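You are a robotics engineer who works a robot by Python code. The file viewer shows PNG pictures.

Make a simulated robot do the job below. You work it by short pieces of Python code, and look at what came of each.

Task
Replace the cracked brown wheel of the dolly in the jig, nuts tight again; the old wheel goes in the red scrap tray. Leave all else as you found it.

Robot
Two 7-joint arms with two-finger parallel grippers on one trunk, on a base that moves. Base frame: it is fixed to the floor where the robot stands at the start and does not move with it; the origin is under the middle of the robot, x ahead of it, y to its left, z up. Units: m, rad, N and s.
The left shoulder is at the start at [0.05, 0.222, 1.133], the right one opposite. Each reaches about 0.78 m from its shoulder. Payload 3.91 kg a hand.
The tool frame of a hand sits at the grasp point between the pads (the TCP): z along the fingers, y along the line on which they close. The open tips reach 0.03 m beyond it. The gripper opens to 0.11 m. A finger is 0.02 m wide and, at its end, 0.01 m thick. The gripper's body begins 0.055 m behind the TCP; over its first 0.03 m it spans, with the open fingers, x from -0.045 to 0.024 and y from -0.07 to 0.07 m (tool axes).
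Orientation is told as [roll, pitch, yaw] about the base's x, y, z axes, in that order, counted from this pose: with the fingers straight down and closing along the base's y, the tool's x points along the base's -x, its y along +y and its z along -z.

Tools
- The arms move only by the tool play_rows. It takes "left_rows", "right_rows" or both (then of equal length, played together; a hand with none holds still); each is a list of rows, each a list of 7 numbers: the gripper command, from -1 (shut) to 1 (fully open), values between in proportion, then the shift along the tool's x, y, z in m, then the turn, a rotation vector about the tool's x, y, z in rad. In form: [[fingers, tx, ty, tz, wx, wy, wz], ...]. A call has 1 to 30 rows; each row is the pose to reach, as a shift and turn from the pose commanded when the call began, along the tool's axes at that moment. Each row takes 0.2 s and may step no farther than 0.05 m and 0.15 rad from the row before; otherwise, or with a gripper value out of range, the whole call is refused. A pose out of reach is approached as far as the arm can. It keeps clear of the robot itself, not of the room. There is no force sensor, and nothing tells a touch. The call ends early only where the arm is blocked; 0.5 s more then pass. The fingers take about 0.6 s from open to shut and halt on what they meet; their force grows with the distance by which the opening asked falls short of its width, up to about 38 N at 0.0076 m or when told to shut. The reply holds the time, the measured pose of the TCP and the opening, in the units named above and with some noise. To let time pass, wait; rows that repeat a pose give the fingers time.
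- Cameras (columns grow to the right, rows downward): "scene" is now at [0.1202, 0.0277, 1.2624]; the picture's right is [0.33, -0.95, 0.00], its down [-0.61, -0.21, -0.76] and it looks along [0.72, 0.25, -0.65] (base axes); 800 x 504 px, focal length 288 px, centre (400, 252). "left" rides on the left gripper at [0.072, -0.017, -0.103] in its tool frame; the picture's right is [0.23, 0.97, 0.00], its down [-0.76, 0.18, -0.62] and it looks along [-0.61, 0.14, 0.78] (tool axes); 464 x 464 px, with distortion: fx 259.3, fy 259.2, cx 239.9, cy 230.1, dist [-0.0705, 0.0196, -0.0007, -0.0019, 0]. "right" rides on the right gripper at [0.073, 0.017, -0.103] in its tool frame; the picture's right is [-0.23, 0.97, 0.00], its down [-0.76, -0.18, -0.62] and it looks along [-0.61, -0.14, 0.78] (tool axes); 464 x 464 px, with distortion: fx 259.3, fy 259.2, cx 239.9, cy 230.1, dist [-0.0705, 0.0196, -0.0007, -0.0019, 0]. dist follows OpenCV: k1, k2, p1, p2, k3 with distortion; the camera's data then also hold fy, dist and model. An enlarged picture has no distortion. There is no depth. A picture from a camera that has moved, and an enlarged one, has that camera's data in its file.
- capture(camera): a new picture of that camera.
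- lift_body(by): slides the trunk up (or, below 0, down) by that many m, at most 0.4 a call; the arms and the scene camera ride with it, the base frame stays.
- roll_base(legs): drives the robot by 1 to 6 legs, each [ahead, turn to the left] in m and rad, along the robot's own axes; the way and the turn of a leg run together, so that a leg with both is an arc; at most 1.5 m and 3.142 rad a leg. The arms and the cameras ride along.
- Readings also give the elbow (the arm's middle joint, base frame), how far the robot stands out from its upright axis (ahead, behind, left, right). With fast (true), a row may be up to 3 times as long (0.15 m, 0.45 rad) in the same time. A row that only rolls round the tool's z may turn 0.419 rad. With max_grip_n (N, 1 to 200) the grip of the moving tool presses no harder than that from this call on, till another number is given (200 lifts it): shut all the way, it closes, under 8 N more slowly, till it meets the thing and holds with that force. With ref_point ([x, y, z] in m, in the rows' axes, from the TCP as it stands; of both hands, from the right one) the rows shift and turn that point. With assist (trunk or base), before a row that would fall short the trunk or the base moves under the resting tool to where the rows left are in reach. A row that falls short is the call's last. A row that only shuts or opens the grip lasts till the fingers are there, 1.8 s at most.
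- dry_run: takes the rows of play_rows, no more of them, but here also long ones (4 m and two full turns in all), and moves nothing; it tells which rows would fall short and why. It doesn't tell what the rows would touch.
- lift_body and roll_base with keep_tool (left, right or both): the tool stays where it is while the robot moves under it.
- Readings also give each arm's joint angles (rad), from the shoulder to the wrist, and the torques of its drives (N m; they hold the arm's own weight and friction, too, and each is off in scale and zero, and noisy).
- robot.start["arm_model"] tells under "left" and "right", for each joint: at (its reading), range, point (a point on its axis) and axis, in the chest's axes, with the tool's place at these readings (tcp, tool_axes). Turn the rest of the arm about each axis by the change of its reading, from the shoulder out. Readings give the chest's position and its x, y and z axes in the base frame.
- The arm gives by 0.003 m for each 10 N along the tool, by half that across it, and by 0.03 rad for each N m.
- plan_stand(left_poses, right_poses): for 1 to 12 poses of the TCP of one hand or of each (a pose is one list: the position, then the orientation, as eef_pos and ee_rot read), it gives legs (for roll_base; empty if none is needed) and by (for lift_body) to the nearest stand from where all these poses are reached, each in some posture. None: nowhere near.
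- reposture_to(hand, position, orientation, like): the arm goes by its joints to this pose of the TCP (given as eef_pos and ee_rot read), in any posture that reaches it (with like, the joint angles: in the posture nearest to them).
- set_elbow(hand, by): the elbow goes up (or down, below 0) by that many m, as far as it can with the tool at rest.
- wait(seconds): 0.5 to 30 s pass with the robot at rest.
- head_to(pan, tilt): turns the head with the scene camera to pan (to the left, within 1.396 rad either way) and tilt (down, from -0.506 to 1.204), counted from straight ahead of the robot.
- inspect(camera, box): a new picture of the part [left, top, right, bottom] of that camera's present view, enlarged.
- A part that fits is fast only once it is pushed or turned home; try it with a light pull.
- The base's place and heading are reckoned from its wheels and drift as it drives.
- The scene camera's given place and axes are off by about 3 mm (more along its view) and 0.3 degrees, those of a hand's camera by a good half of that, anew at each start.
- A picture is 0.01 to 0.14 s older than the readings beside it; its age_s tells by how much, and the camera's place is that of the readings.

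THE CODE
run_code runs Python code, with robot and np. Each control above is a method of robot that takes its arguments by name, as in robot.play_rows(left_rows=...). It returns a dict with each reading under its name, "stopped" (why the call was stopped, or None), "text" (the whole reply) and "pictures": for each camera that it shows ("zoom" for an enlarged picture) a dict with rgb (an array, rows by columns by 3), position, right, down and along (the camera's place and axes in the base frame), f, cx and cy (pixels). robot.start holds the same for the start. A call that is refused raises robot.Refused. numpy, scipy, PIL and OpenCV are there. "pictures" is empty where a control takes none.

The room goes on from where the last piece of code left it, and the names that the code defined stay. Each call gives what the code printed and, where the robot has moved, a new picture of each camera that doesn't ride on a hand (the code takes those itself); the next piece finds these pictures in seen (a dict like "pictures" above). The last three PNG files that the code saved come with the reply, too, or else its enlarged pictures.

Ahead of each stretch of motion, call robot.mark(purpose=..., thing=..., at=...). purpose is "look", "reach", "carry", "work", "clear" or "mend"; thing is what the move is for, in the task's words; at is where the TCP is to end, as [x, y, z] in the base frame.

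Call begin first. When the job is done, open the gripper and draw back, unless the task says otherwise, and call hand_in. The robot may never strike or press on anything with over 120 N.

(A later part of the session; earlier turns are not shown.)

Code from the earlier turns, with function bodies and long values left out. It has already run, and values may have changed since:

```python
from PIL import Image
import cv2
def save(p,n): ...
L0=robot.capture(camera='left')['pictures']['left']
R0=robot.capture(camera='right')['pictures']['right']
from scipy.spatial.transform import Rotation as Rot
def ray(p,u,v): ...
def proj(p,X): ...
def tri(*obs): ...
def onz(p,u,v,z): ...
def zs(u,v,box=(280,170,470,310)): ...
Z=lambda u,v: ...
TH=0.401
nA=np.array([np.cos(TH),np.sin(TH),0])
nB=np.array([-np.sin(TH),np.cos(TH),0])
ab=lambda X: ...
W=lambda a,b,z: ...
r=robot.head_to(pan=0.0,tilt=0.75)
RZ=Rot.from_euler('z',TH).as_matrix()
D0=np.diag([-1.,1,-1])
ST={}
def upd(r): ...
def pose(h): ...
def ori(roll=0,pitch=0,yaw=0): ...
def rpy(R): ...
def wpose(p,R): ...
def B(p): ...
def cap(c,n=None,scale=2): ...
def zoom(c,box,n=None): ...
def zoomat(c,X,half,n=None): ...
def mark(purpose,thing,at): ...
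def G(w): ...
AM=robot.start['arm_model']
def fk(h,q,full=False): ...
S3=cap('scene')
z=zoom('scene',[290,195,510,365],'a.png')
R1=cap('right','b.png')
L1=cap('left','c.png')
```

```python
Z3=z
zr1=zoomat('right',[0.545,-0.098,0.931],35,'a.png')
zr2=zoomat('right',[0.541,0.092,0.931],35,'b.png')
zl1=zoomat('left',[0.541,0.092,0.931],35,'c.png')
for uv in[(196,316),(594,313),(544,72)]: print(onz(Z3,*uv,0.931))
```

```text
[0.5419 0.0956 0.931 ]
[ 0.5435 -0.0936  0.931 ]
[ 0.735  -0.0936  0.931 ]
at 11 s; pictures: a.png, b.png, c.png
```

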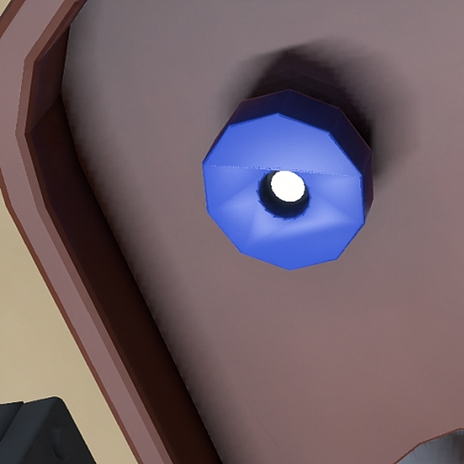

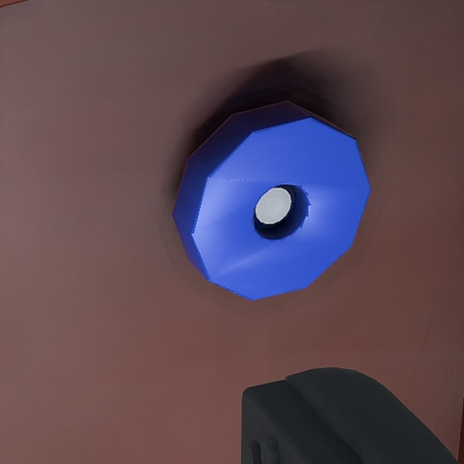

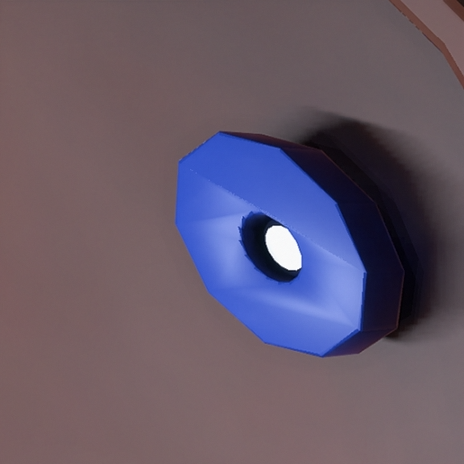

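```python
print(tri((zr2,281,211),(zl1,269,246)))
print(tri((zr2,281,211),(zl1,269,246),(Z3,196,316)))
print('stud',tri((zr2,273,206),(zl1,283,247)))
print(tri((zr1,284,193),(Z3,594,313)))
zt=0.931
P=np.array([onz(zr1,*uv,zt) for uv in [(277,113),(323,124),(357,162),(364,212),(338,254),(291,269),(239,255),(207,212),(203,161),(230,123)]])
print(P.mean(0),np.linalg.norm(P-P.mean(0),axis=1), np.degrees(np.arctan2(*(P-P.mean(0))[:,[1,0]].T)))
P=np.array([onz(zr2,*uv,zt) for uv in [(311,117),(356,141),(370,188),(353,246),(306,288),(252,299),(209,279),(192,234),(207,176),(254,131)]])
print(P.mean(0),np.linalg.norm(P-P.mean(0),axis=1), np.degrees(np.arctan2(*(P-P.mean(0))[:,[1,0]].T)))
for k,uv in dict(center=[(Z3,396,203),(R1,544/2,396/2)],front=[(Z3,395.5,325),(R1,521/2,278/2)],back=[(Z3,395,108),(R1,561/2,485/2)],left=[(Z3,246,203),(L1,128/2,237/2)]).items(): print(k,tri(*uv))
zoomat('scene',[0.543,-0.094,0.92],24,'a.png')
```

```text
(array([0.5407, 0.0997, 0.9327]), array([0.0029, 0.0029]))
(array([0.5414, 0.0981, 0.931 ]), array([0.004 , 0.0024, 0.0025]))
stud (array([0.5409, 0.0997, 0.9288]), array([0.0029, 0.0029]))
(array([ 0.5382, -0.0887,  0.9363]), array([0.0033, 0.0033]))
[ 0.5387 -0.0869  0.931 ] [0.0138 0.0147 0.0146 0.0145 0.0147 0.0152 0.0158 0.0148 0.0143 0.0142] [ 162.83    130.74     97.0498   60.0673   20.8084  -15.9548  -51.5768  -86.964  -124.8841 -161.5567]
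[0.5384 0.1006 0.931 ] [0.0146 0.0145 0.0144 0.0149 0.0147 0.0145 0.0145 0.0145 0.0148 0.0146] [ 162.3582  125.8255   91.6224   54.7227   18.2377  -17.9549  -53.8265  -88.8221 -125.4202 -161.7847]
center (array([0.619 , 0.0041, 0.9291]), array([0.0032, 0.0032]))
front (array([0.542 , 0.004 , 0.9236]), array([0.003, 0.003]))
back (array([0.6895, 0.0047, 0.9382]), array([0.0031, 0.0031]))
left (array([0.6377, 0.0874, 0.9096]), array([0.0007, 0.0007]))
at 11 s; pictures: a.png
```

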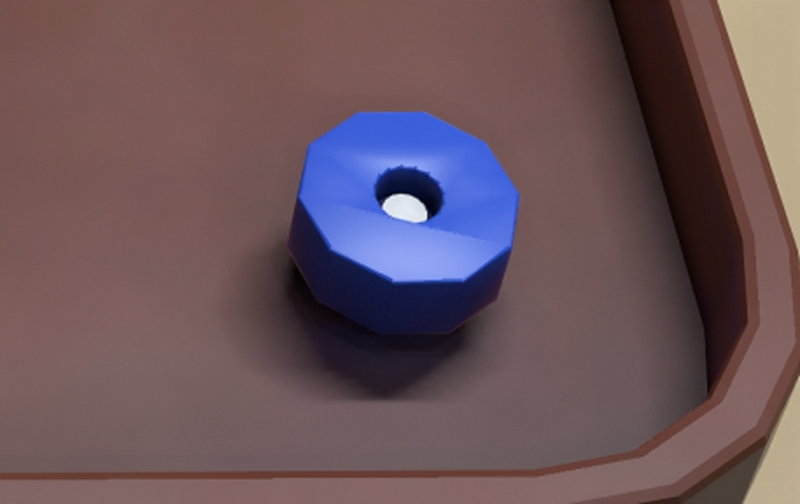

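```python
from scipy.spatial.transform import Slerp
CMD={h:pose(h) for h in('left','right')}
GR={'left':1.0,'right':1.0}
def path(h,wps,v=0.04,w=0.13,n=None,ease=True):
    """wps: list of (p,R,g); None keeps the value. returns list of (p,R,g)"""
    P=[CMD[h][0]];Rs=[CMD[h][1]];gs=[GR[h]]
    for p,R,g in wps:
        P.append(P[-1] if p is None else np.array(p,float));Rs.append(Rs[-1] if R is None else R);gs.append(gs[-1] if g is None else g)
    L=[max(np.linalg.norm(P[i+1]-P[i])/v,Rot.from_matrix(Rs[i].T@Rs[i+1]).magnitude()/w,1e-3) for i in range(len(wps))]
    S=np.r_[0,np.cumsum(L)];T=S[-1]
    N=max(int(np.ceil(T+(1 if ease and T>2 else 0))),1)
    if n: N=max(n,N)
    wts=np.ones(N)
    if ease and N>=3: wts[0]=wts[-1]=0.5
    s=np.cumsum(wts)/wts.sum()*T
    out=[]
    for x in s:
        i=min(np.searchsorted(S,x-1e-9)-1,len(L)-1);i=max(i,0);f=min((x-S[i])/L[i],1)
        R=Rs[i]@Rot.from_rotvec(f*Rot.from_matrix(Rs[i].T@Rs[i+1]).as_rotvec()).as_matrix()
        out.append((P[i]+f*(P[i+1]-P[i]),R,gs[i]+f*(gs[i+1]-gs[i])))
    return out
def torows(h,pp):
    p0,R0=CMD[h]
    return [[float(np.clip(g,-1,1))]+list(map(float,R0.T@(p-p0)))+list(map(float,Rot.from_matrix(R0.T@R).as_rotvec())) for p,R,g in pp]
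def show(h):
    p,R=pose(h);e=Rot.from_matrix(R@CMD[h][1].T).as_rotvec()
    print(f"{h} t={ST['t']} p={p} rpy={rpy(R)} err(mm)={np.round((p-CMD[h][0])*1000,1)} rerr={np.round(e,3)} gap={ST[h+'_finger_gap']}\n   q={ST[h+'_joint angles']} tau={ST[h+'_joint torques']}")
def play(left=None,right=None,quiet=False,**kw):
    d={h:list(x) for h,x in(('left',left),('right',right)) if x}
    N=max(len(x) for x in d.values())
    for h in d: d[h]+= [d[h][-1]]*(N-len(d[h]))
    nch=int(np.ceil(N/30));k=int(np.ceil(N/nch))
    for i in range(0,N,k):
        r=upd(robot.play_rows(**{h+'_rows':torows(h,x[i:i+k]) for h,x in d.items()},**kw))
        for h,x in d.items():
            l=x[i:i+k][-1];CMD[h]=(l[0].copy(),l[1].copy());GR[h]=l[2]
        extra=[l for l in r['text'].split('\n') if l.split(':')[0] not in r and l.strip()]
        if r['stopped'] or extra: print('!!',r['stopped'],extra)
        if r['stopped']:
            if 'commanded pose is now the measured' in r['text']:
                for h in d: CMD[h]=pose(h)
            break
    if not quiet:
        for h in d: show(h)
    return r
def dry(left=None,right=None):
    kw={}
    for h,x in(('left',left),('right',right)):
        if x:
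            if len(x)>30: x=[x[int(i)] for i in np.round(np.linspace(0,len(x)-1,30))]
            kw[h+'_rows']=torows(h,x)
    r=robot.dry_run(**kw);print(r['text']);return r
pp=path('right',[([0.540,-0.091,0.995],ori(yaw=-np.pi/2),G(0.06))])
print(len(pp));dry(right=pp)
```

```text
14
every row is in reach
at 11 s; pictures: scene
```

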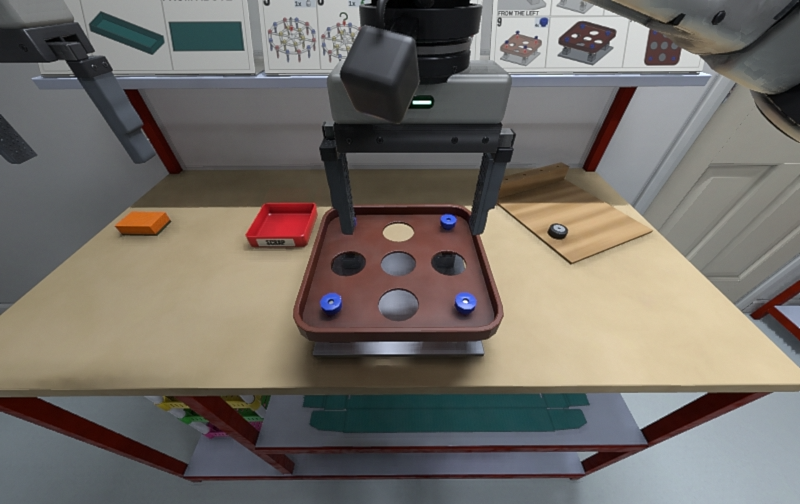

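```python
mark('reach','front-right blue nut',[0.540,-0.091,0.995])
play(right=pp)
R2=cap('right');zr3=zoomat('right',[0.54,-0.091,0.93],45,'c.png')
mark('look','assembly sheet of the dolly',[0.540,-0.091,0.995])
upd(robot.head_to(pan=-0.55,tilt=0.1))
```

```text
right t=14.8 p=[ 0.5396 -0.0917  0.9946] rpy=[-0.003  0.001 -1.574] err(mm)=[-0.4 -0.7 -0.4] rerr=[ 0.001  0.003 -0.003] gap=0.06
   q=[1.852, 0.586, -1.707, 2.002, -1.347, 1.494, -0.176] tau=[11.65, 0.41, 5.71, -1.56, -0.07, -0.21, 0.04]
at 16 s; pictures: scene, c.png
```

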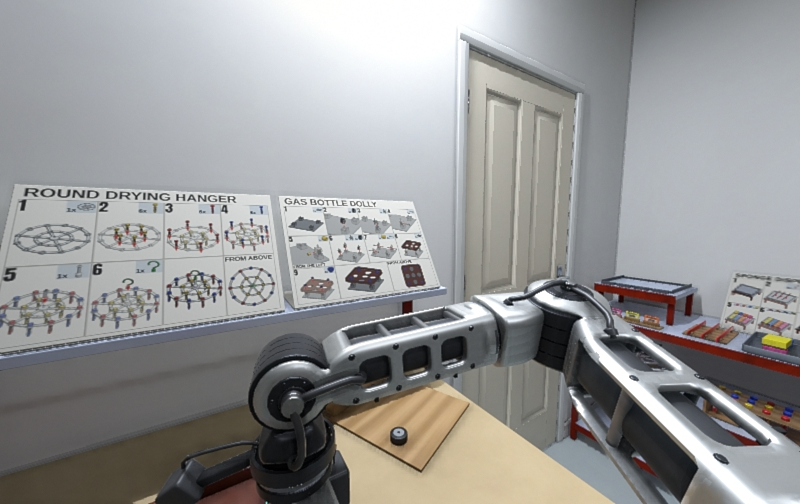

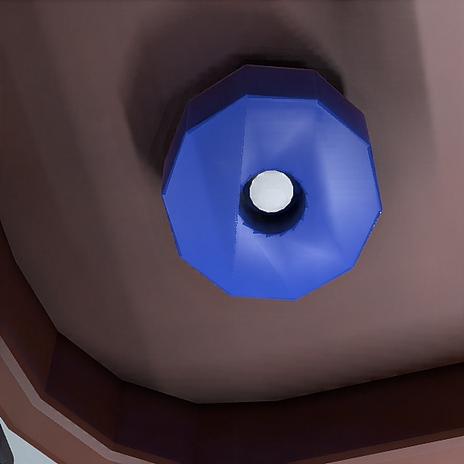

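```python
def big(p,n,s=2): Image.fromarray(p['rgb']).resize((p['rgb'].shape[1]*s,p['rgb'].shape[0]*s),Image.LANCZOS).save(n)
big(zoom('scene',[275,190,445,310]),'a.png')
big(zoom('scene',[280,203,365,270]),'b.png')
big(zoom('scene',[350,203,435,265]),'c.png')
```

```text
at 16 s; pictures: a.png, b.png, c.png
```

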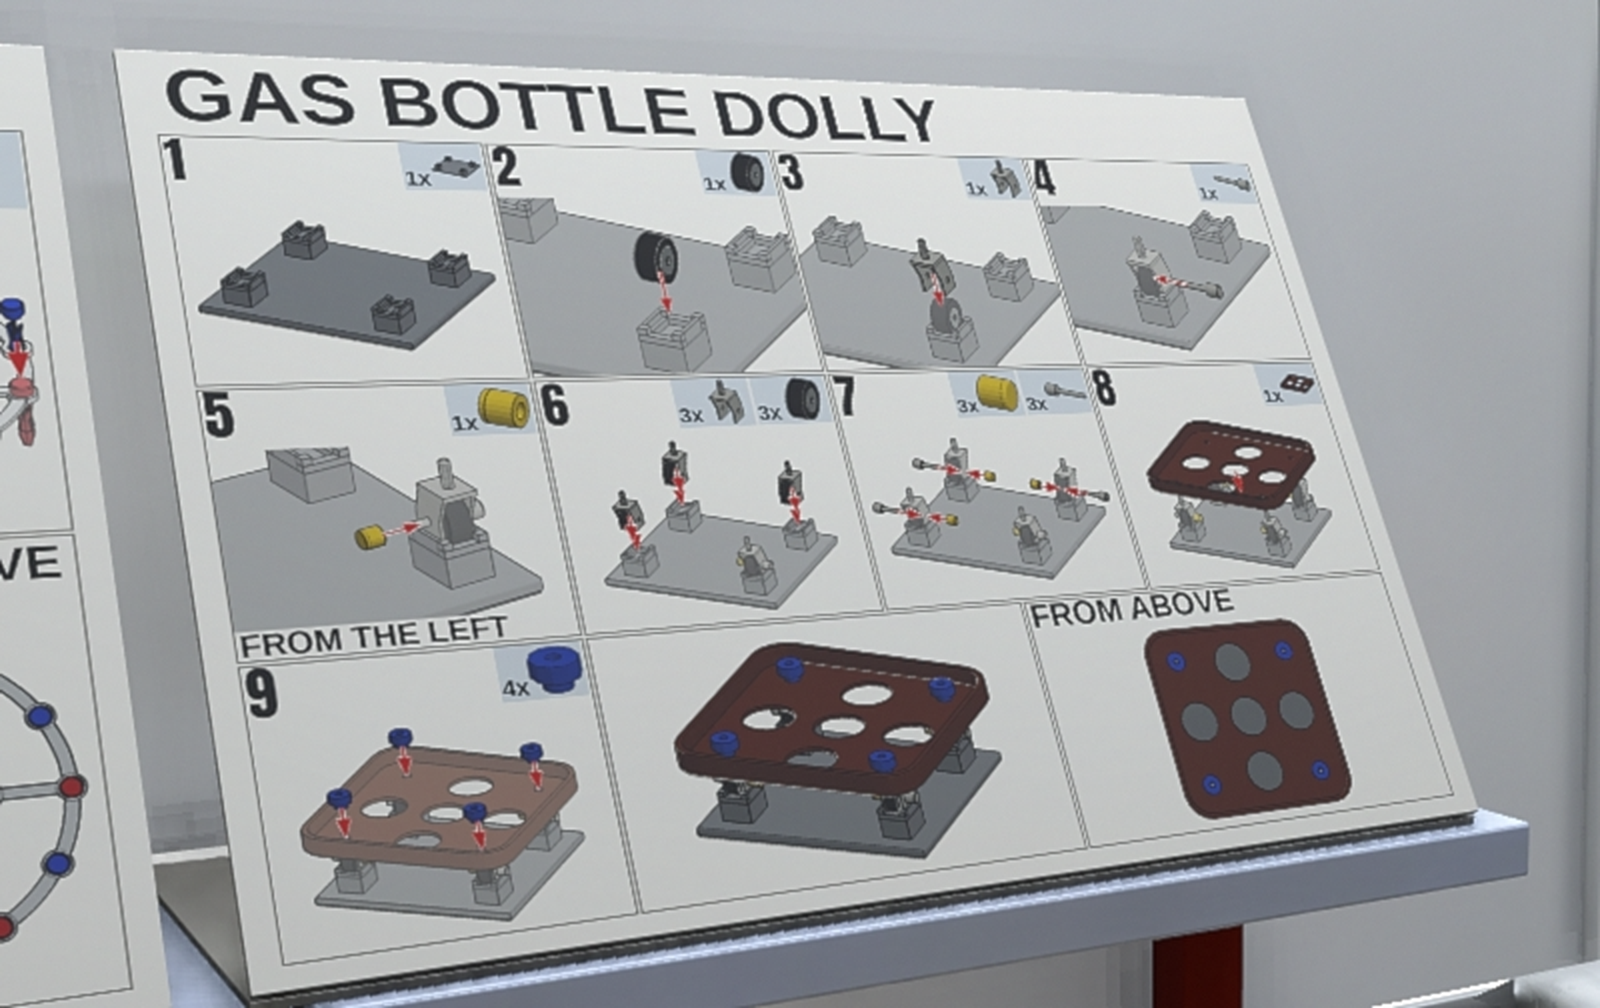

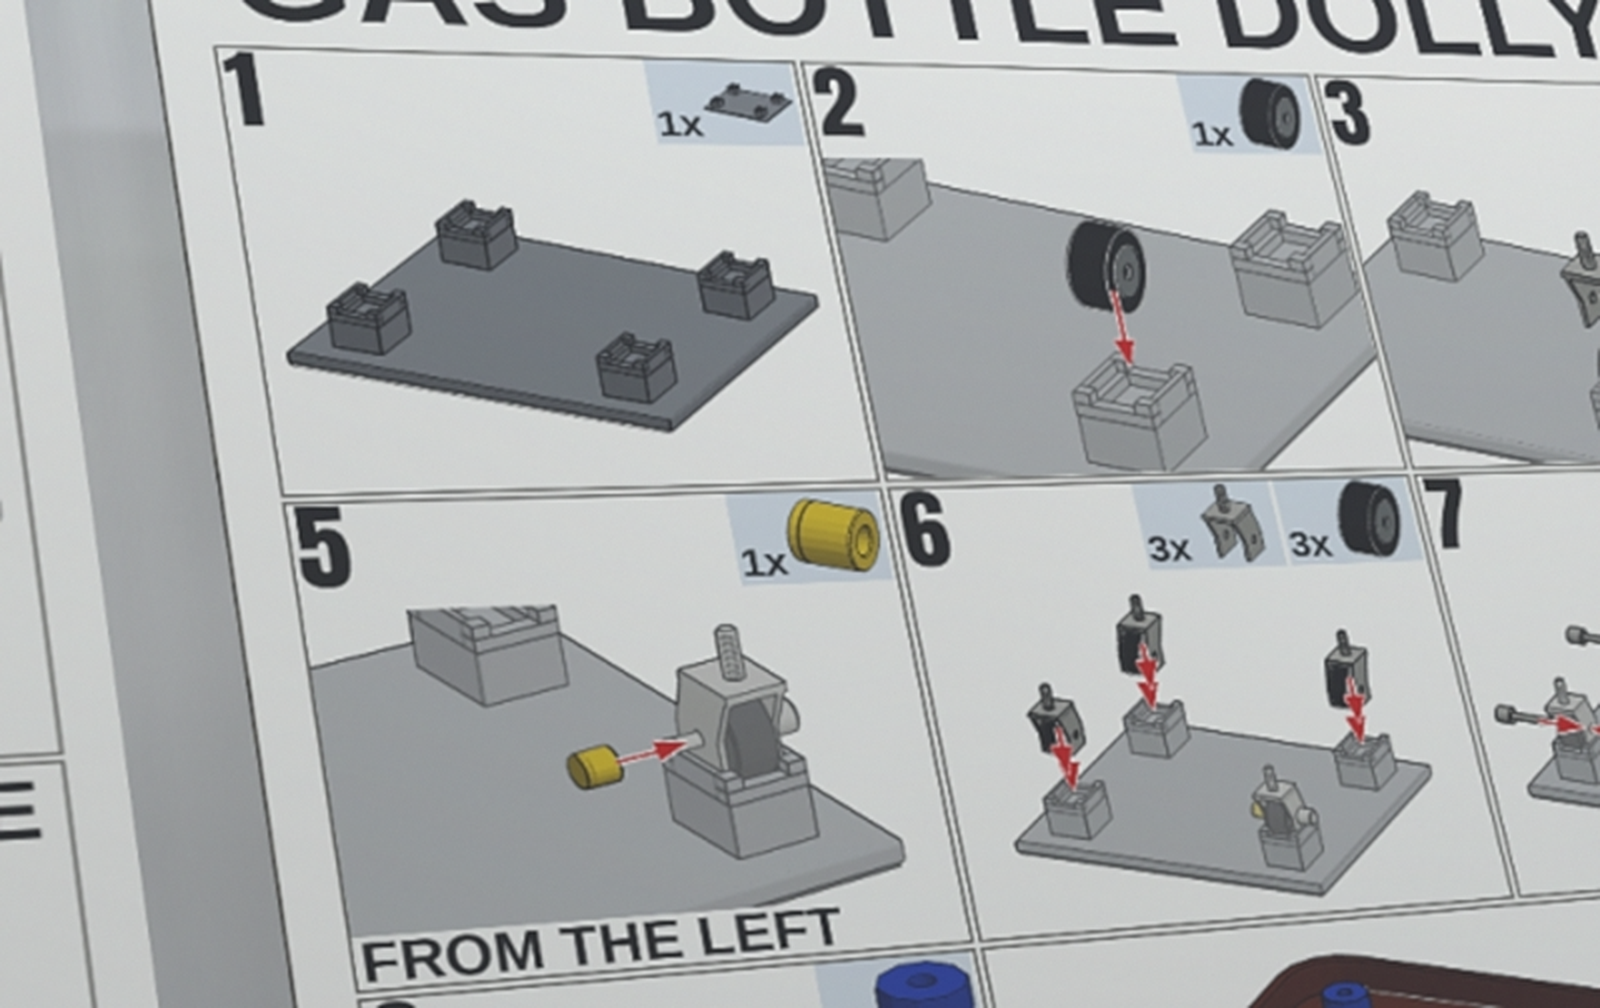

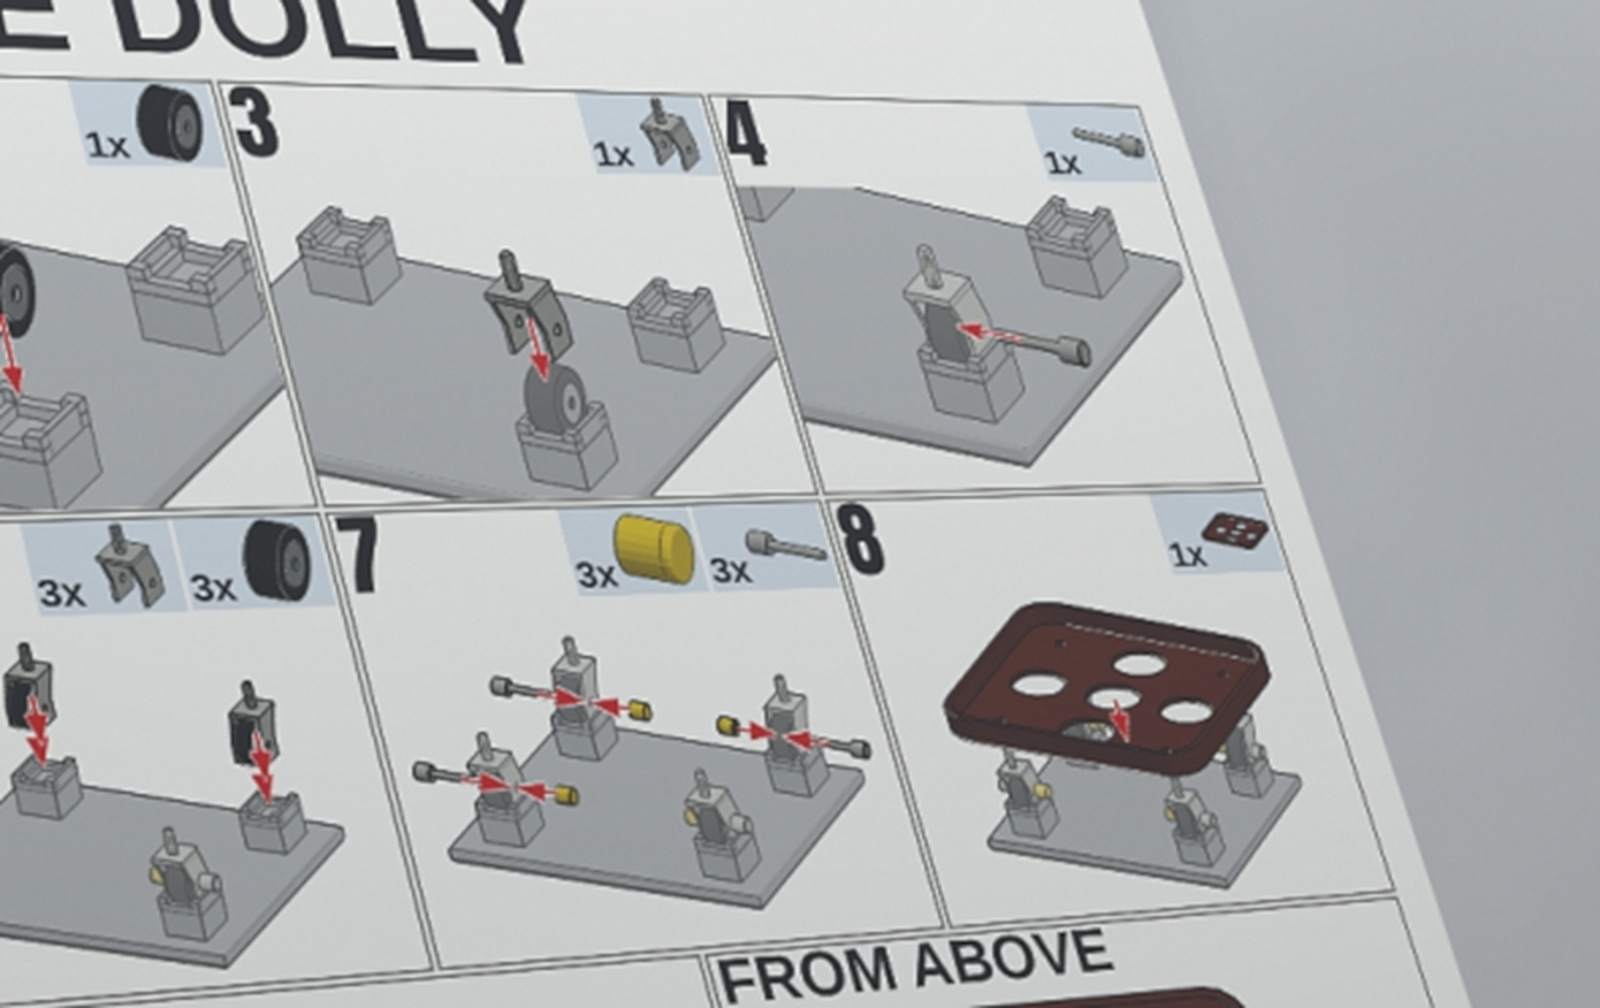

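```python
mark('look','dolly in the jig',[0.540,-0.091,0.995])
upd(robot.head_to(pan=0.0,tilt=0.8))
D=np.radians
def stud(p,guess=None):
    im=p['rgb'].astype(int)
    m=((im.min(2)>150)&(im.max(2)-im.min(2)<45)).astype(np.uint8)
    blue=((im[...,2]>im[...,0]+50)&(im[...,2]>90)).astype(np.uint8)
    n,lab,st,cen=cv2.connectedComponentsWithStats(blue)
    k=1+np.argmax(st[1:,4]);hull=cv2.convexHull(np.argwhere(lab==k)[:,::-1].astype(np.int32))
    hm=np.zeros_like(m);cv2.fillConvexPoly(hm,hull,1)
    n,lab,st,cen=cv2.connectedComponentsWithStats(m*hm)
    k=1+np.argmax(st[1:,4]);return cen[k],st[k,4]
for p in(zr1,zr2,zr3,zl1): print(stud(p))
p1=path('right',[([0.540,-0.091,0.987],ori(yaw=D(-162)),G(0.055))],w=0.3)
p2=path('right',[([0.540,-0.091,0.987],ori(yaw=D(-162)),None),([0.540,-0.091,0.975],ori(yaw=D(-234)),None)],w=0.3)
dry(right=p2)
mark('reach','front-right blue nut',[0.540,-0.091,0.975])
try: play(right=p1)
except robot.Refused as e: print(e)
R3=cap('right','b.png');zr4=zoomat('right',[0.54,-0.091,0.93],45,'c.png')
```

```text
(array([287.3429, 185.816 ]), np.int32(799))
(array([273.1146, 205.6822]), np.int32(925))
(array([271.0398, 190.907 ]), np.int32(1408))
(array([282.9526, 247.5201]), np.int32(1096))
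every row is in reach
right t=19.4 p=[ 0.5401 -0.0908  0.9865] rpy=[ 0.006  0.003 -2.827] err(mm)=[ 0.1  0.2 -0.5] rerr=[-0.005 -0.005  0.   ] gap=0.0551
   q=[1.916, 0.569, -1.801, 2.005, -1.325, 1.421, 1.072] tau=[11.19, -0.26, 5.68, -1.91, -0.11, -0.05, -0.01]
at 19 s; pictures: scene, b.png, c.png
```

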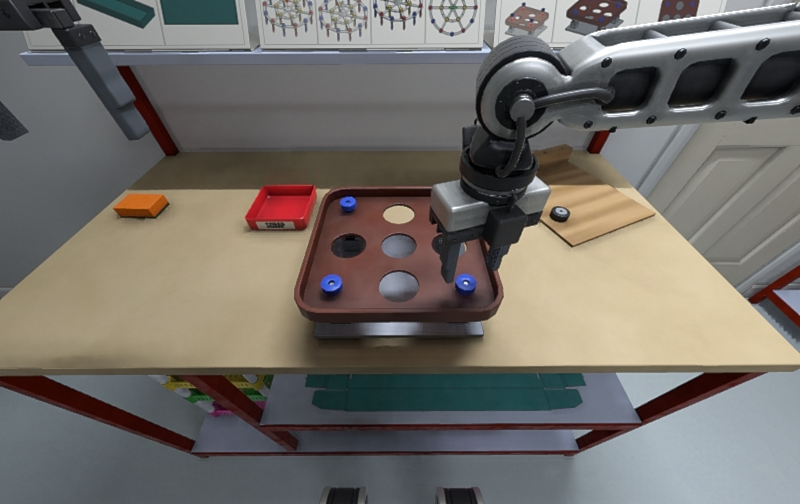

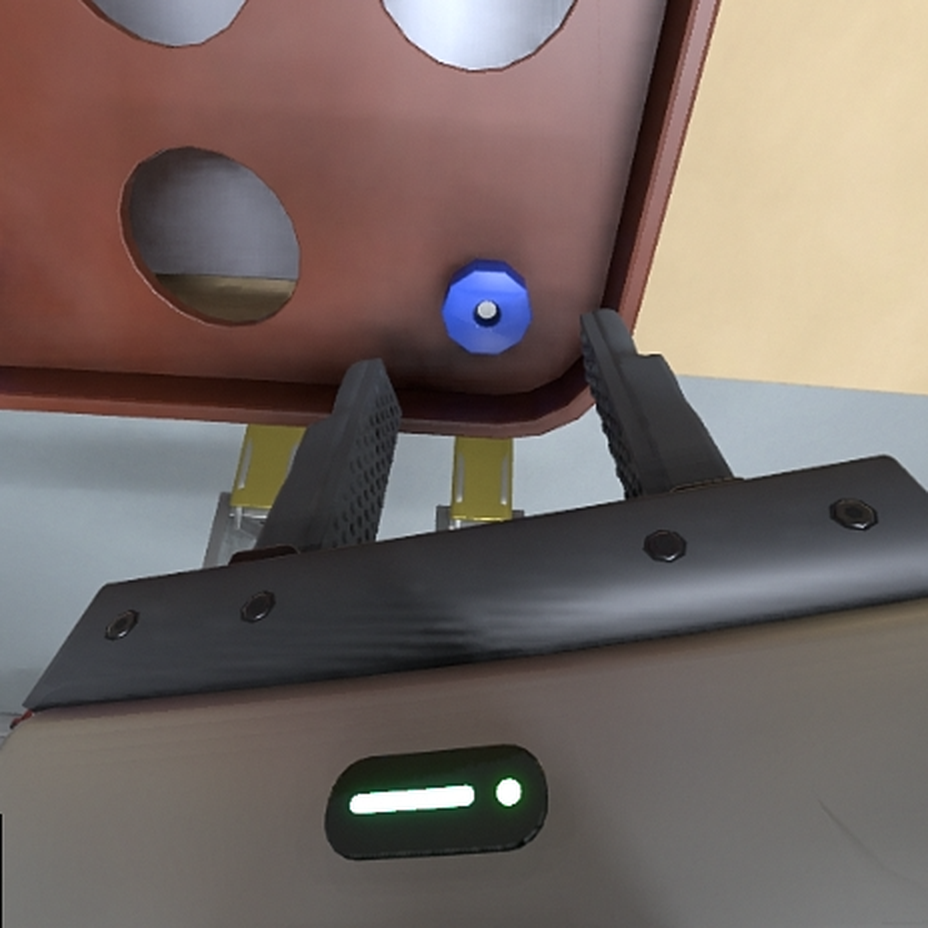

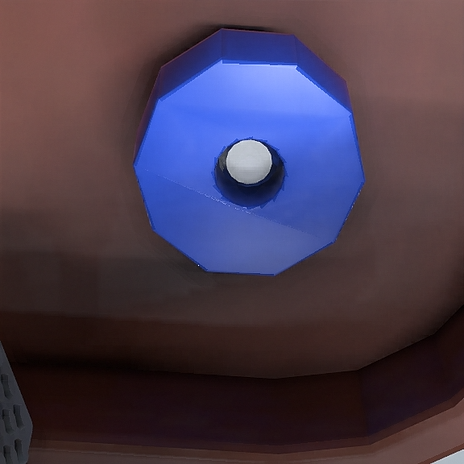

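```python
X,e=tri(*[(p,*stud(p)[0]) for p in(zr1,zr3,zr4)]);print(X,e)
X,e=tri(*[(p,*stud(p)[0]) for p in(zr3,zr4)]);print(X,e)
for p in(zr1,zr3,zr4): print(onz(p,*stud(p)[0],0.925))
```

```text
[ 0.5448 -0.0924  0.9135] [0.0008 0.0009 0.0008]
[ 0.5454 -0.0923  0.9156] [0.0006 0.0006]
[ 0.5403 -0.0879  0.925 ]
[ 0.5464 -0.0881  0.925 ]
[ 0.5486 -0.0923  0.925 ]
at 19 s; pictures: none, as the robot has not moved
```

```python
mark('reach','front-right blue nut',[0.544,-0.092,0.972])
play(right=path('right',[([0.544,-0.092,0.972],ori(yaw=D(-234)),G(0.046))],w=0.3))
R4=cap('right','b.png');zr5=zoomat('right',[0.544,-0.092,0.92],45,'c.png')
zs=zoomat('scene',[0.544,-0.092,0.93],42,'a.png')
X,e=tri(*[(p,*stud(p)[0]) for p in(zr1,zr3,zr4,zr5)]);print(X,e)
X,e=tri(*[(p,*stud(p)[0]) for p in(zr3,zr4,zr5)]);print(X,e)
```

```text
Traceback (most recent call last):
  File "code19", line 3, in <module>
    play(right=path('right',[([0.544,-0.092,0.972],ori(yaw=D(-234)),G(0.046))],w=0.3))
    ~~~~^^^^^^^^^^^^^^^^^^^^^^^^^^^^^^^^^^^^^^^^^^^^^^^^^^^^^^^^^^^^^^^^^^^^^^^^^^^^^^
  File "code14", line 35, in play
    r=upd(robot.play_rows(**{h+'_rows':torows(h,x[i:i+k]) for h,x in d.items()},**kw))
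          ~~~~~~~~~~~~~~~^^^^^^^^^^^^^^^^^^^^^^^^^^^^^^^^^^^^^^^^^^^^^^^^^^^^^^^^^^^^
Refused: row 2 steps farther than a row can; nothing moved
at 19 s; pictures: scene
```

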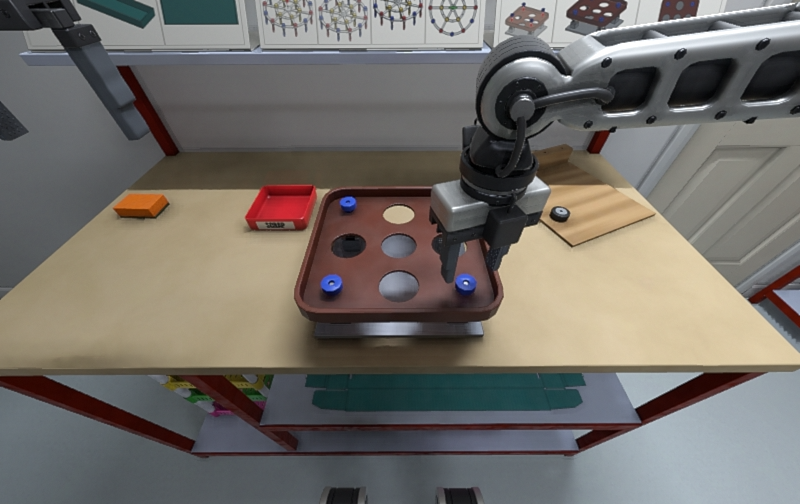

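```python
play(right=path('right',[([0.544,-0.092,0.972],ori(yaw=D(-234)),G(0.046))],w=0.145))
R4=cap('right','b.png');zr5=zoomat('right',[0.544,-0.092,0.92],45,'c.png')
zs=zoomat('scene',[0.544,-0.092,0.93],42,'a.png')
X,e=tri(*[(p,*stud(p)[0]) for p in(zr1,zr3,zr4,zr5)]);print(X,e)
X,e=tri(*[(p,*stud(p)[0]) for p in(zr3,zr4,zr5)]);print(X,e)
```

```text
right t=21.8 p=[ 0.5441 -0.0908  0.9703] rpy=[0.001 0.005 2.198] err(mm)=[ 0.1  1.2 -1.7] rerr=[-0.005 -0.002 -0.001] gap=0.0461
   q=[1.977, 0.539, -1.929, 2.0, -1.309, 1.311, 2.307] tau=[12.26, 0.13, 5.53, -2.72, 0.04, -0.02, 0.06]
[ 0.5449 -0.0924  0.9135] [0.0009 0.0008 0.0009 0.0003]
[ 0.5452 -0.0926  0.9147] [0.0006 0.0007 0.0002]
at 22 s; pictures: scene, b.png, c.png, a.png
```

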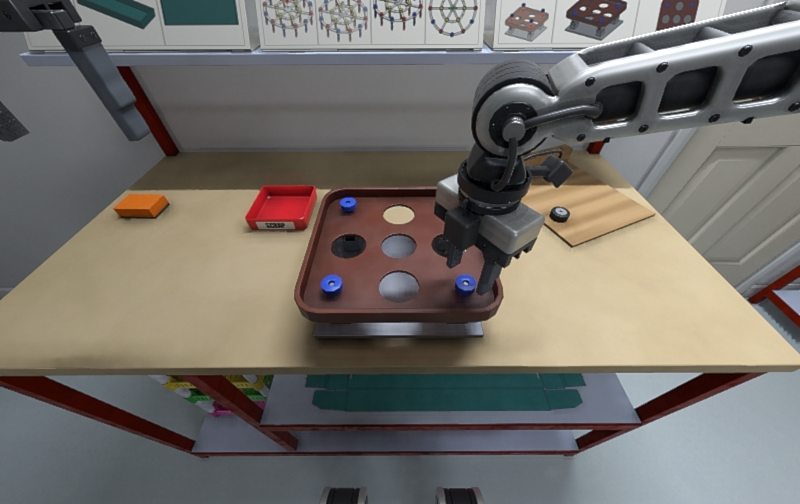

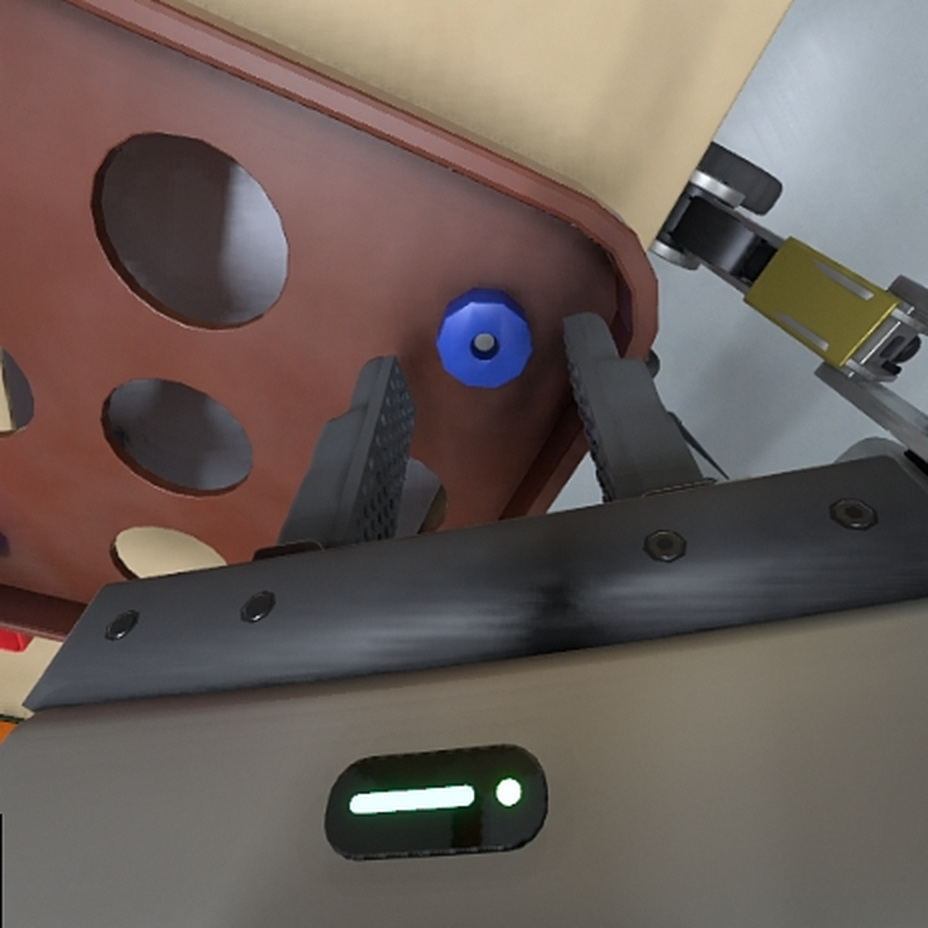

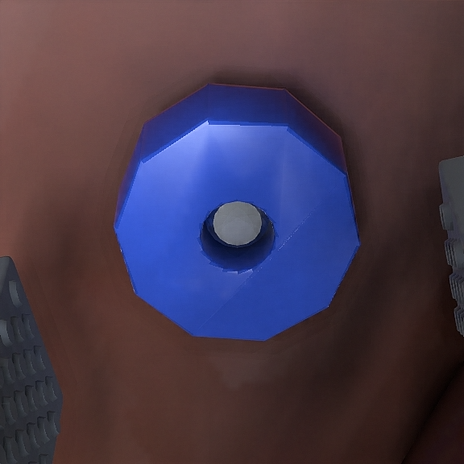

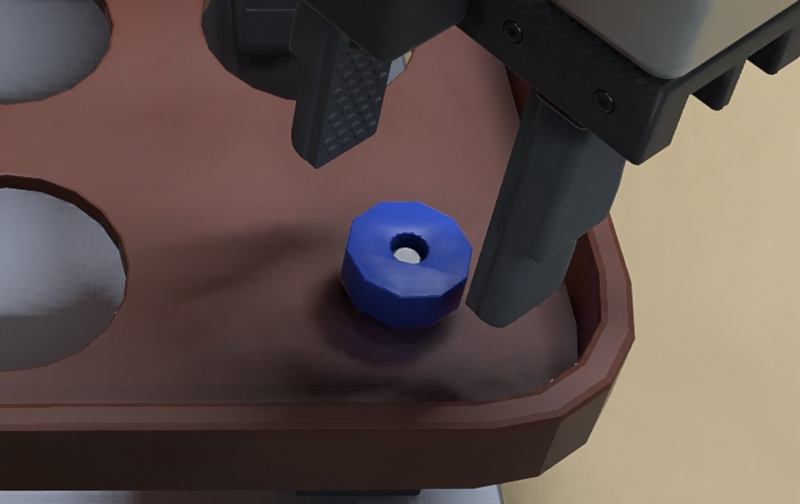

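```python
zf=zoom('right',[165,135,325,295]);big(zf,'a.png')
zfl1=zoom('left',[95,125,175,205]);zfl2=zoom('left',[300,170,380,250])
Image.fromarray(np.hstack([zfl1['rgb'],zfl2['rgb']])).save('b.png')
def toolpts(h,gap,w=0.007,z=0.03):
    p,R=pose(h);return np.array([p+R@np.array([x,s*gap/2,z]) for s in(-1,1) for x in(w,-w)])
print(proj(zf,toolpts('right',0.0461))*2)
print(proj(zfl1,toolpts('left',0.11)),proj(zfl2,toolpts('left',0.11))+[464,0])
PZF=pose('right');PZFL=pose('left')
```

```text
[[194.7708 307.3812]
 [237.4218 419.7655]
 [646.0135 211.428 ]
 [665.3275 334.0886]]
[[ 291.4932  176.4131]
 [ 291.3925  306.1187]
 [1353.5828  403.9963]
 [1297.407   509.3864]] [[-407.6763  -80.1175]
 [-407.7773   49.9939]
 [ 657.7362  148.1778]
 [ 601.3847  253.8975]]
at 22 s; pictures: a.png, b.png
```

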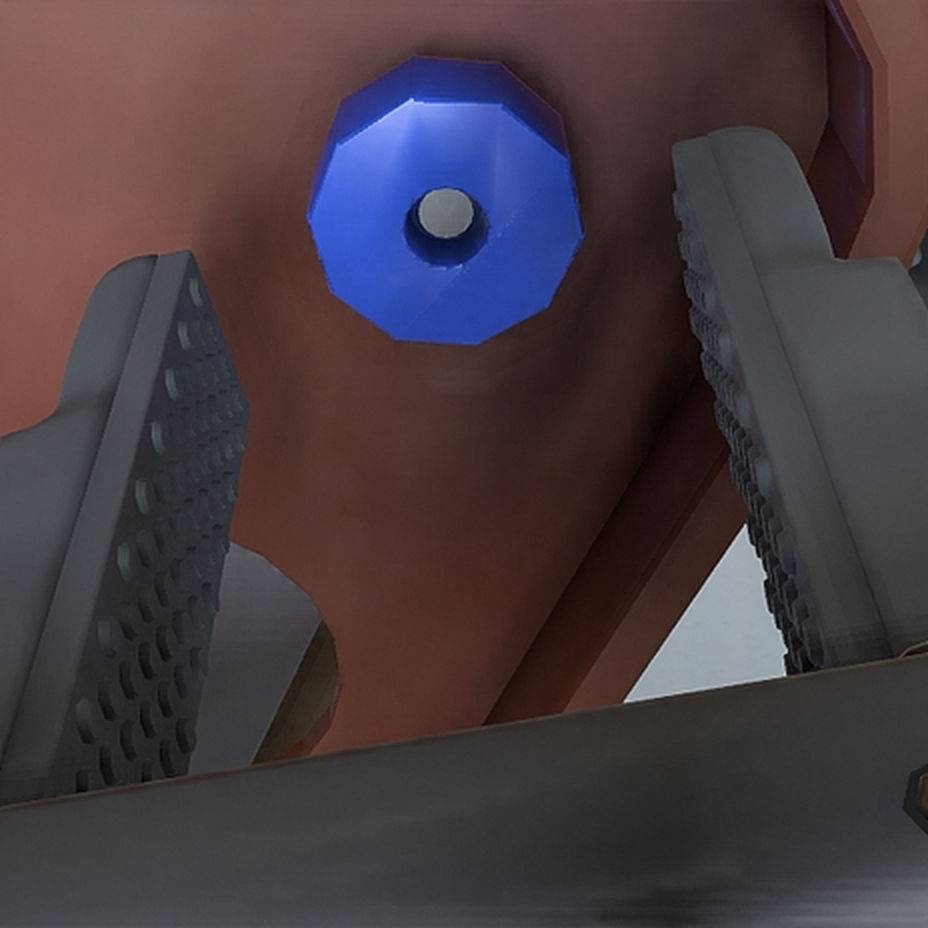

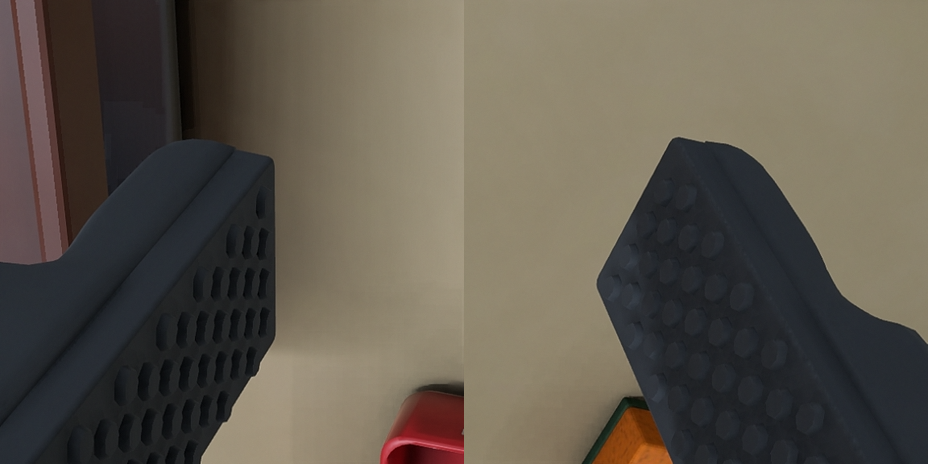

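```python
from scipy.optimize import least_squares
CAL={c:np.zeros(6) for c in('left','right','scene')}
def cor(p,c,d=None):
    d=CAL[c] if d is None else d
    M=np.stack([p['right'],p['down'],p['along']],1)
    q=dict(p);q['position']=p['position']+M@d[:3];M2=M@Rot.from_rotvec(d[3:]).as_matrix()
    q['right'],q['down'],q['along']=M2.T;return q
def pj(p,X):
    X=np.atleast_2d(X)-p['position'];z=X@p['along'];x=X@p['right']/z;y=X@p['down']/z
    if p.get('dist') is not None:
        k1,k2,p1,p2,k3=p['dist'];r2=x*x+y*y;k=1+k1*r2+k2*r2*r2
        x,y=x*k+2*p1*x*y+p2*(r2+2*x*x),y*k+p1*(r2+2*y*y)+2*p2*x*y
    return np.stack([p['cx']+p['f']*x,p['cy']+p.get('fy',p['f'])*y],1)
proj=pj
NUTOBS=[('right',zr3,'FR',[(246,95),(318,99),(370,145),(382,210),(353,269),(296,300),(233,297),(181,259),(163,195),(186,131)]),
('right',zr4,'FR',[(222,60),(297,65),(352,113),(365,180),(336,241),(276,275),(208,272),(155,232),(134,165),(159,99)]),
('right',zr5,'FR',[(208,122),(287,126),(346,175),(360,243),(331,306),(268,341),(195,337),(138,296),(115,229),(141,162)]),
('right',zr1,'FR',[(277,113),(323,124),(357,162),(364,212),(338,254),(291,269),(239,255),(207,212),(203,161),(230,123)]),
('right',zr2,'FL',[(311,117),(356,141),(370,188),(353,246),(306,288),(252,299),(209,279),(192,234),(207,176),(254,131)]),
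('left',zl1,'FL',[(220,131),(280,148),(335,202),(366,272),(361,331),(324,357),(265,343),(208,290),(176,225),(179,164)]),
('scene',zs,'FR',[(379,202),(421,202),(457,222),(472,253),(440,296),(397,297),(360,278),(345,249),(352,218)])]
PTOBS=[('right',p,n,stud(p)[0],1.) for p,n in((zr1,'sFR'),(zr3,'sFR'),(zr4,'sFR'),(zr5,'sFR'),(zr2,'sFL'))]+[('left',zl1,'sFL',stud(zl1)[0],1.)]
PTOBS+=[('scene',Z3,'FL',(196,316),1.5),('scene',Z3,'FR',(594,313),1.5),('scene',Z3,'BR',(544,72),1.5)]
FOBS=[('right',zf,PZF,0.0461,-1,1,(95,124.5)),('right',zf,PZF,0.0461,-1,-1,(125,202.5)),('right',zf,PZF,0.0461,1,1,(335.5,71.5)),
('left',zfl1,PZFL,0.1099,-1,1,(274,157)),('left',zfl1,PZFL,0.1099,-1,-1,(275,340)),('left',zfl2,PZFL,0.1099,1,1,(212,135)),('left',zfl2,PZFL,0.1099,1,-1,(132,284))]
NN=['FL','FR','BL','BR']
def unpack(x):
    cal={c:x[6*i:6*i+6] for i,c in enumerate(('left','right','scene'))}
    nuts={n:x[18+3*i:21+3*i] for i,n in enumerate(NN)}
    return cal,nuts,x[30:]
ang10=np.arange(10)*np.pi/5
def res(x):
    cal,nuts,(zt,rad,zs_,fw,fz,fo)=unpack(x);r=[]
    for c,p,n,uv in NUTOBS:
        a,b,ph=nuts[n];V=np.c_[a+rad*np.cos(ang10+ph),b+rad*np.sin(ang10+ph),np.full(10,zt)]
        U=pj(cor(p,c,cal[c]),V);uv=np.array(uv,float)
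        k=np.argmin(np.linalg.norm(U[None]-U.mean(0)-(uv-uv.mean(0))[:,None],axis=2),1)
        r+=list(((U[k]-uv)/2.5).ravel())
    for c,p,n,uv,s in PTOBS:
        X=np.r_[nuts[n[-2:]][:2],zs_ if n[0]=='s' else zt];r+=list((pj(cor(p,c,cal[c]),X)[0]-uv)/s)
    for c,p,(pp,R),gap,sy,sx,uv in FOBS:
        r+=list((pj(cor(p,c,cal[c]),pp+R@np.array([sx*fw,sy*(gap/2+fo),fz]))[0]-uv)/2.5)
    for c in cal:
        k=1.7 if c=='scene' else 1
        r+=list(cal[c][:3]/(0.0018*k))+list(cal[c][3:]/(0.003*k))
    r+=list((x[18:30]-x0[18:30])/0.3)+[(fw-0.01)/0.001,(fz-0.03)/0.002,(fo-0.001)/0.001]
    return np.array(r)
x0=np.r_[np.zeros(18),0.543,0.097,D(18),0.545,-0.092,D(18),0.735,0.097,D(18),0.735,-0.092,D(18),0.925,0.015,0.918,0.01,0.03,0.001]
def solve():
    global CAL,NUT,XS
    s=least_squares(res,x0,x_scale=0.001);cal,nuts,o=unpack(s.x);sd=np.sqrt(np.diag(np.linalg.inv(s.jac.T@s.jac)))
    print('cost',s.cost,len(s.fun));print(cal);print(nuts);print(o,'sd',sd[30:],sd[18:30]);CAL=cal;NUT=nuts;XS=o;return s
s=solve();print(np.round(s.fun,1))
```

```text
cost 241.52447600426368 203
{'left': array([-0.0001, -0.0015,  0.0009, -0.0005,  0.0032,  0.0037]), 'right': array([ 0.0004,  0.0026, -0.0003, -0.0065, -0.0068, -0.0048]), 'scene': array([-0.0009,  0.0005, -0.    , -0.0008, -0.0037, -0.0001])}
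{'FL': array([0.5432, 0.0991, 0.3277]), 'FR': array([ 0.5444, -0.092 ,  0.3345]), 'BL': array([0.735 , 0.097 , 0.3142]), 'BR': array([ 0.7367, -0.0911,  0.3142])}
[0.9285 0.0149 0.9237 0.0098 0.0305 0.001 ] sd [0.0011 0.0001 0.0011 0.0001 0.0011 0.0002] [0.0004 0.0004 0.0058 0.0001 0.0001 0.0041 0.3    0.3    0.3    0.002  0.0012 0.3   ]
[-0.7  0.5 -1.   0.7 -0.8  0.3 -0.5  0.1 -0.3 -0.2 -0.1  0.2 -0.7 -0.1 -0.3 -0.3 -0.6  0.7 -0.4  1.3 -0.1 -0.5 -0.3 -0.6 -0.3 -0.9 -0.1 -0.7 -0.3
 -0.8  0.3 -1.1  0.5 -1.5  0.3 -1.5  0.7 -0.4  0.3 -0.3 -2.9 -1.9 -2.4 -1.5 -2.3 -1.6 -1.9 -0.9 -2.7 -1.2 -2.5 -1.6 -2.  -1.7 -2.2 -1.7 -2.  -1.3
 -2.4 -1.5 -0.6 -0.5  1.5  2.7  1.1  4.5 -0.6  3.8 -1.1  1.4 -0.8 -0.1  0.5 -1.3 -0.2 -0.  -0.9  0.9 -1.3  0.6  0.   0.1  0.4 -0.4  1.   0.8 -0.1
  0.2  0.4  0.1  0.3  0.9 -0.1  0.8 -0.4  0.1  0.1  0.5 -0.3  0.3 -1.6  0.1 -0.8 -0.3  0.2  0.  -0.   0.1 -0.6 -0.1 -1.6  0.1 -1.1  0.  -0.7  1.2
 -1.4 -0.5 -1.4 -1.2  0.2  0.4 -1.4  0.2 -1.8 -1.  -0.2 -2.  -0.2  0.5  1.1  0.4  1.5  0.6  0.4  0.4  0.1  1.2 -0.  -3.7 -0.2 -1.3  2.3 -1.8 11.3
 10.  -1.  -1.3  4.   0.3 -0.4 -0.7  0.5 -0.1  0.   0.  -1.1 -0.5 -1.1  0.2 -2.3  0.3 -0.3  0.1 -0.1  0.  -0.1  0.   0.  -0.3 -0.1 -0.8  0.5 -0.2
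  1.1  1.2  0.2  1.5 -0.2 -2.2 -2.3 -1.6 -0.3  0.2 -0.  -0.2 -0.7 -0.   0.   0.   0.  -0.   0.   0.1  0.   0.   0.   0.   0.   0.  -0.2  0.2  0. ]
at 22 s; pictures: none, as the robot has not moved
```

```python
print(PTOBS[3][3]);PTOBS[3]=('right',zr5,'sFR',(237,223),1.)
PTOBS=[(c,p,n,uv,max(s,2.)) for c,p,n,uv,s in PTOBS]
s=solve();print(np.round(s.fun,1))
print('pad',onz(cor(zs,'scene'),466,304,0.94))
for uv in [(300,403),(300,428),(600,330),(634,335)]: print(onz(cor(zs,'scene'),*uv,0.925))
c4=cor(zr4,'right')
for uv in [(200,373),(360,371)]: print(onz(c4,*uv,0.905))
```

```text
[222. 206.]
cost 51.33581930074217 203
{'left': array([ 0.0002, -0.0012,  0.0006,  0.    ,  0.0011,  0.0025]), 'right': array([-0.0006,  0.0026,  0.0003, -0.0066, -0.0041, -0.0038]), 'scene': array([-0.0009,  0.0007,  0.0011, -0.0008, -0.0037, -0.0009])}
{'FL': array([0.5431, 0.0986, 0.3278]), 'FR': array([ 0.5442, -0.0916,  0.3354]), 'BL': array([0.735 , 0.097 , 0.3142]), 'BR': array([ 0.7358, -0.0906,  0.3142])}
[0.9289 0.0149 0.9252 0.0098 0.0302 0.001 ] sd [0.0011 0.0001 0.0012 0.0001 0.0011 0.0002] [0.0004 0.0004 0.0058 0.0001 0.0001 0.0041 0.3    0.3    0.3    0.0025 0.0015 0.3   ]
[-0.4 -0.5 -0.5 -0.3 -0.4 -0.7 -0.1 -0.8  0.1 -0.9  0.3 -0.5 -0.4 -0.8 -0.1 -1.  -0.4 -0.1 -0.2  0.3  0.1  0.2  0.   0.1 -0.  -0.2  0.2  0.   0.1
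 -0.   0.5 -0.3  0.8 -0.7  0.5 -0.7  0.9  0.4  0.5  0.5 -0.6 -0.3 -0.1  0.1 -0.  -0.   0.3  0.6 -0.6  0.3 -0.5 -0.1 -0.  -0.1 -0.2 -0.1  0.1  0.4
 -0.3  0.2 -0.5 -1.3  1.7  1.9  1.3  3.7 -0.4  3.1 -0.9  0.7 -0.6 -0.7  0.6 -2.  -0.1 -0.7 -0.8  0.2 -1.2 -0.2 -0.2 -0.2  0.2 -0.7  0.7  0.5 -0.4
 -0.1  0.2 -0.2  0.1  0.5 -0.3  0.5 -0.6 -0.2 -0.   0.2 -0.5  0.  -0.6  0.3 -0.  -0.1  0.8  0.1  0.5  0.1 -0.  -0.2 -0.9 -0.1 -0.2 -0.1  0.3  1.2
 -0.4 -0.4 -0.4 -1.   0.2  0.4 -1.4  0.1 -1.8 -1.1 -0.1 -2.  -0.2  0.5  1.1  0.4  1.5  0.6  0.4  0.4  0.1  1.1 -0.4 -1.6  0.3 -0.1  1.5  1.7  0.7
  0.4  0.2 -0.2  1.   0.2 -0.2 -0.7  0.3  0.   0.   0.  -0.4 -0.4 -0.4  0.4 -0.9  0.1 -0.2 -0.   0.  -0.1 -0.1  0.2  0.  -0.1  0.1 -0.7  0.3  0.
  0.4  0.8 -0.3  1.4  0.1 -2.2 -1.4 -1.3 -0.3  0.2  0.4 -0.2 -0.7 -0.2  0.   0.   0.  -0.   0.   0.1  0.   0.   0.   0.   0.   0.  -0.2  0.1  0. ]
pad [ 0.5201 -0.0987  0.94  ]
[ 0.5041 -0.0619  0.925 ]
[ 0.4977 -0.0612  0.925 ]
[ 0.5239 -0.1329  0.925 ]
[ 0.5225 -0.1404  0.925 ]
[ 0.4991 -0.0877  0.905 ]
[ 0.5017 -0.1139  0.905 ]
at 22 s; pictures: none, as the robot has not moved
```

```python
def hold(h,g,n=1): return [(CMD[h][0].copy(),CMD[h][1].copy(),g)]*n
def spin(h,ang,dz=0,w=0.35,g=None):
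    p0,R0=CMD[h];N=int(np.ceil(abs(ang)/w))+1
    wts=np.ones(N)
    if N>2: wts[0]=wts[-1]=0.5
    s=np.cumsum(wts)/wts.sum()
    return [(p0+[0,0,dz*f],Rot.from_euler('z',ang*f).as_matrix()@R0,GR[h] if g is None else g) for f in s]
def cz(c,X,half,n=None): 
    return cor(zoomat(c,X,half,n),c)
c=np.r_[NUT['FR'][:2],0.946]
mark('reach','front-right blue nut',c)
play(right=path('right',[(c,None,G(0.043))],v=0.012))
play(right=hold('right',-1))
za=cz('right',[c[0],c[1],0.925],55,'a.png')
mark('work','front-right blue nut',c)
play(right=spin('right',D(108),dz=0.0005,w=0.25))
zb=cz('right',[c[0],c[1],0.925],55,'b.png')
cz('scene',[c[0],c[1],0.93],42,'c.png');
```

```text
right t=22.9 p=[ 0.5446 -0.0927  0.9466] rpy=[-0.001  0.004  2.194] err(mm)=[ 0.4 -1.1  0.6] rerr=[-0.003 -0.003 -0.005] gap=0.0433
   q=[1.929, 0.531, -1.962, 2.0, -1.368, 1.269, 2.325] tau=[11.95, -0.45, 5.61, -2.0, -0.08, -0.16, -0.05]
right t=23.5 p=[ 0.5442 -0.0928  0.9467] rpy=[0.001 0.005 2.197] err(mm)=[ 0.1 -1.2  0.7] rerr=[-0.005 -0.002 -0.002] gap=0.0283
   q=[1.929, 0.531, -1.962, 2.0, -1.368, 1.271, 2.323] tau=[12.38, 0.7, 5.46, -1.81, -0.03, -0.1, 0.05]
right t=25.7 p=[ 0.5442 -0.0913  0.946 ] rpy=[ 0.007  0.001 -2.201] err(mm)=[ 0.1  0.3 -0.5] rerr=[-0.003 -0.006 -0.002] gap=0.0282
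   q=[1.843, 0.557, -1.866, 2.007, -1.428, 1.342, 0.459] tau=[11.9, -0.64, 5.17, -0.39, 0.37, 0.24, -0.01]
at 26 s; pictures: scene, a.png, b.png, c.png
```

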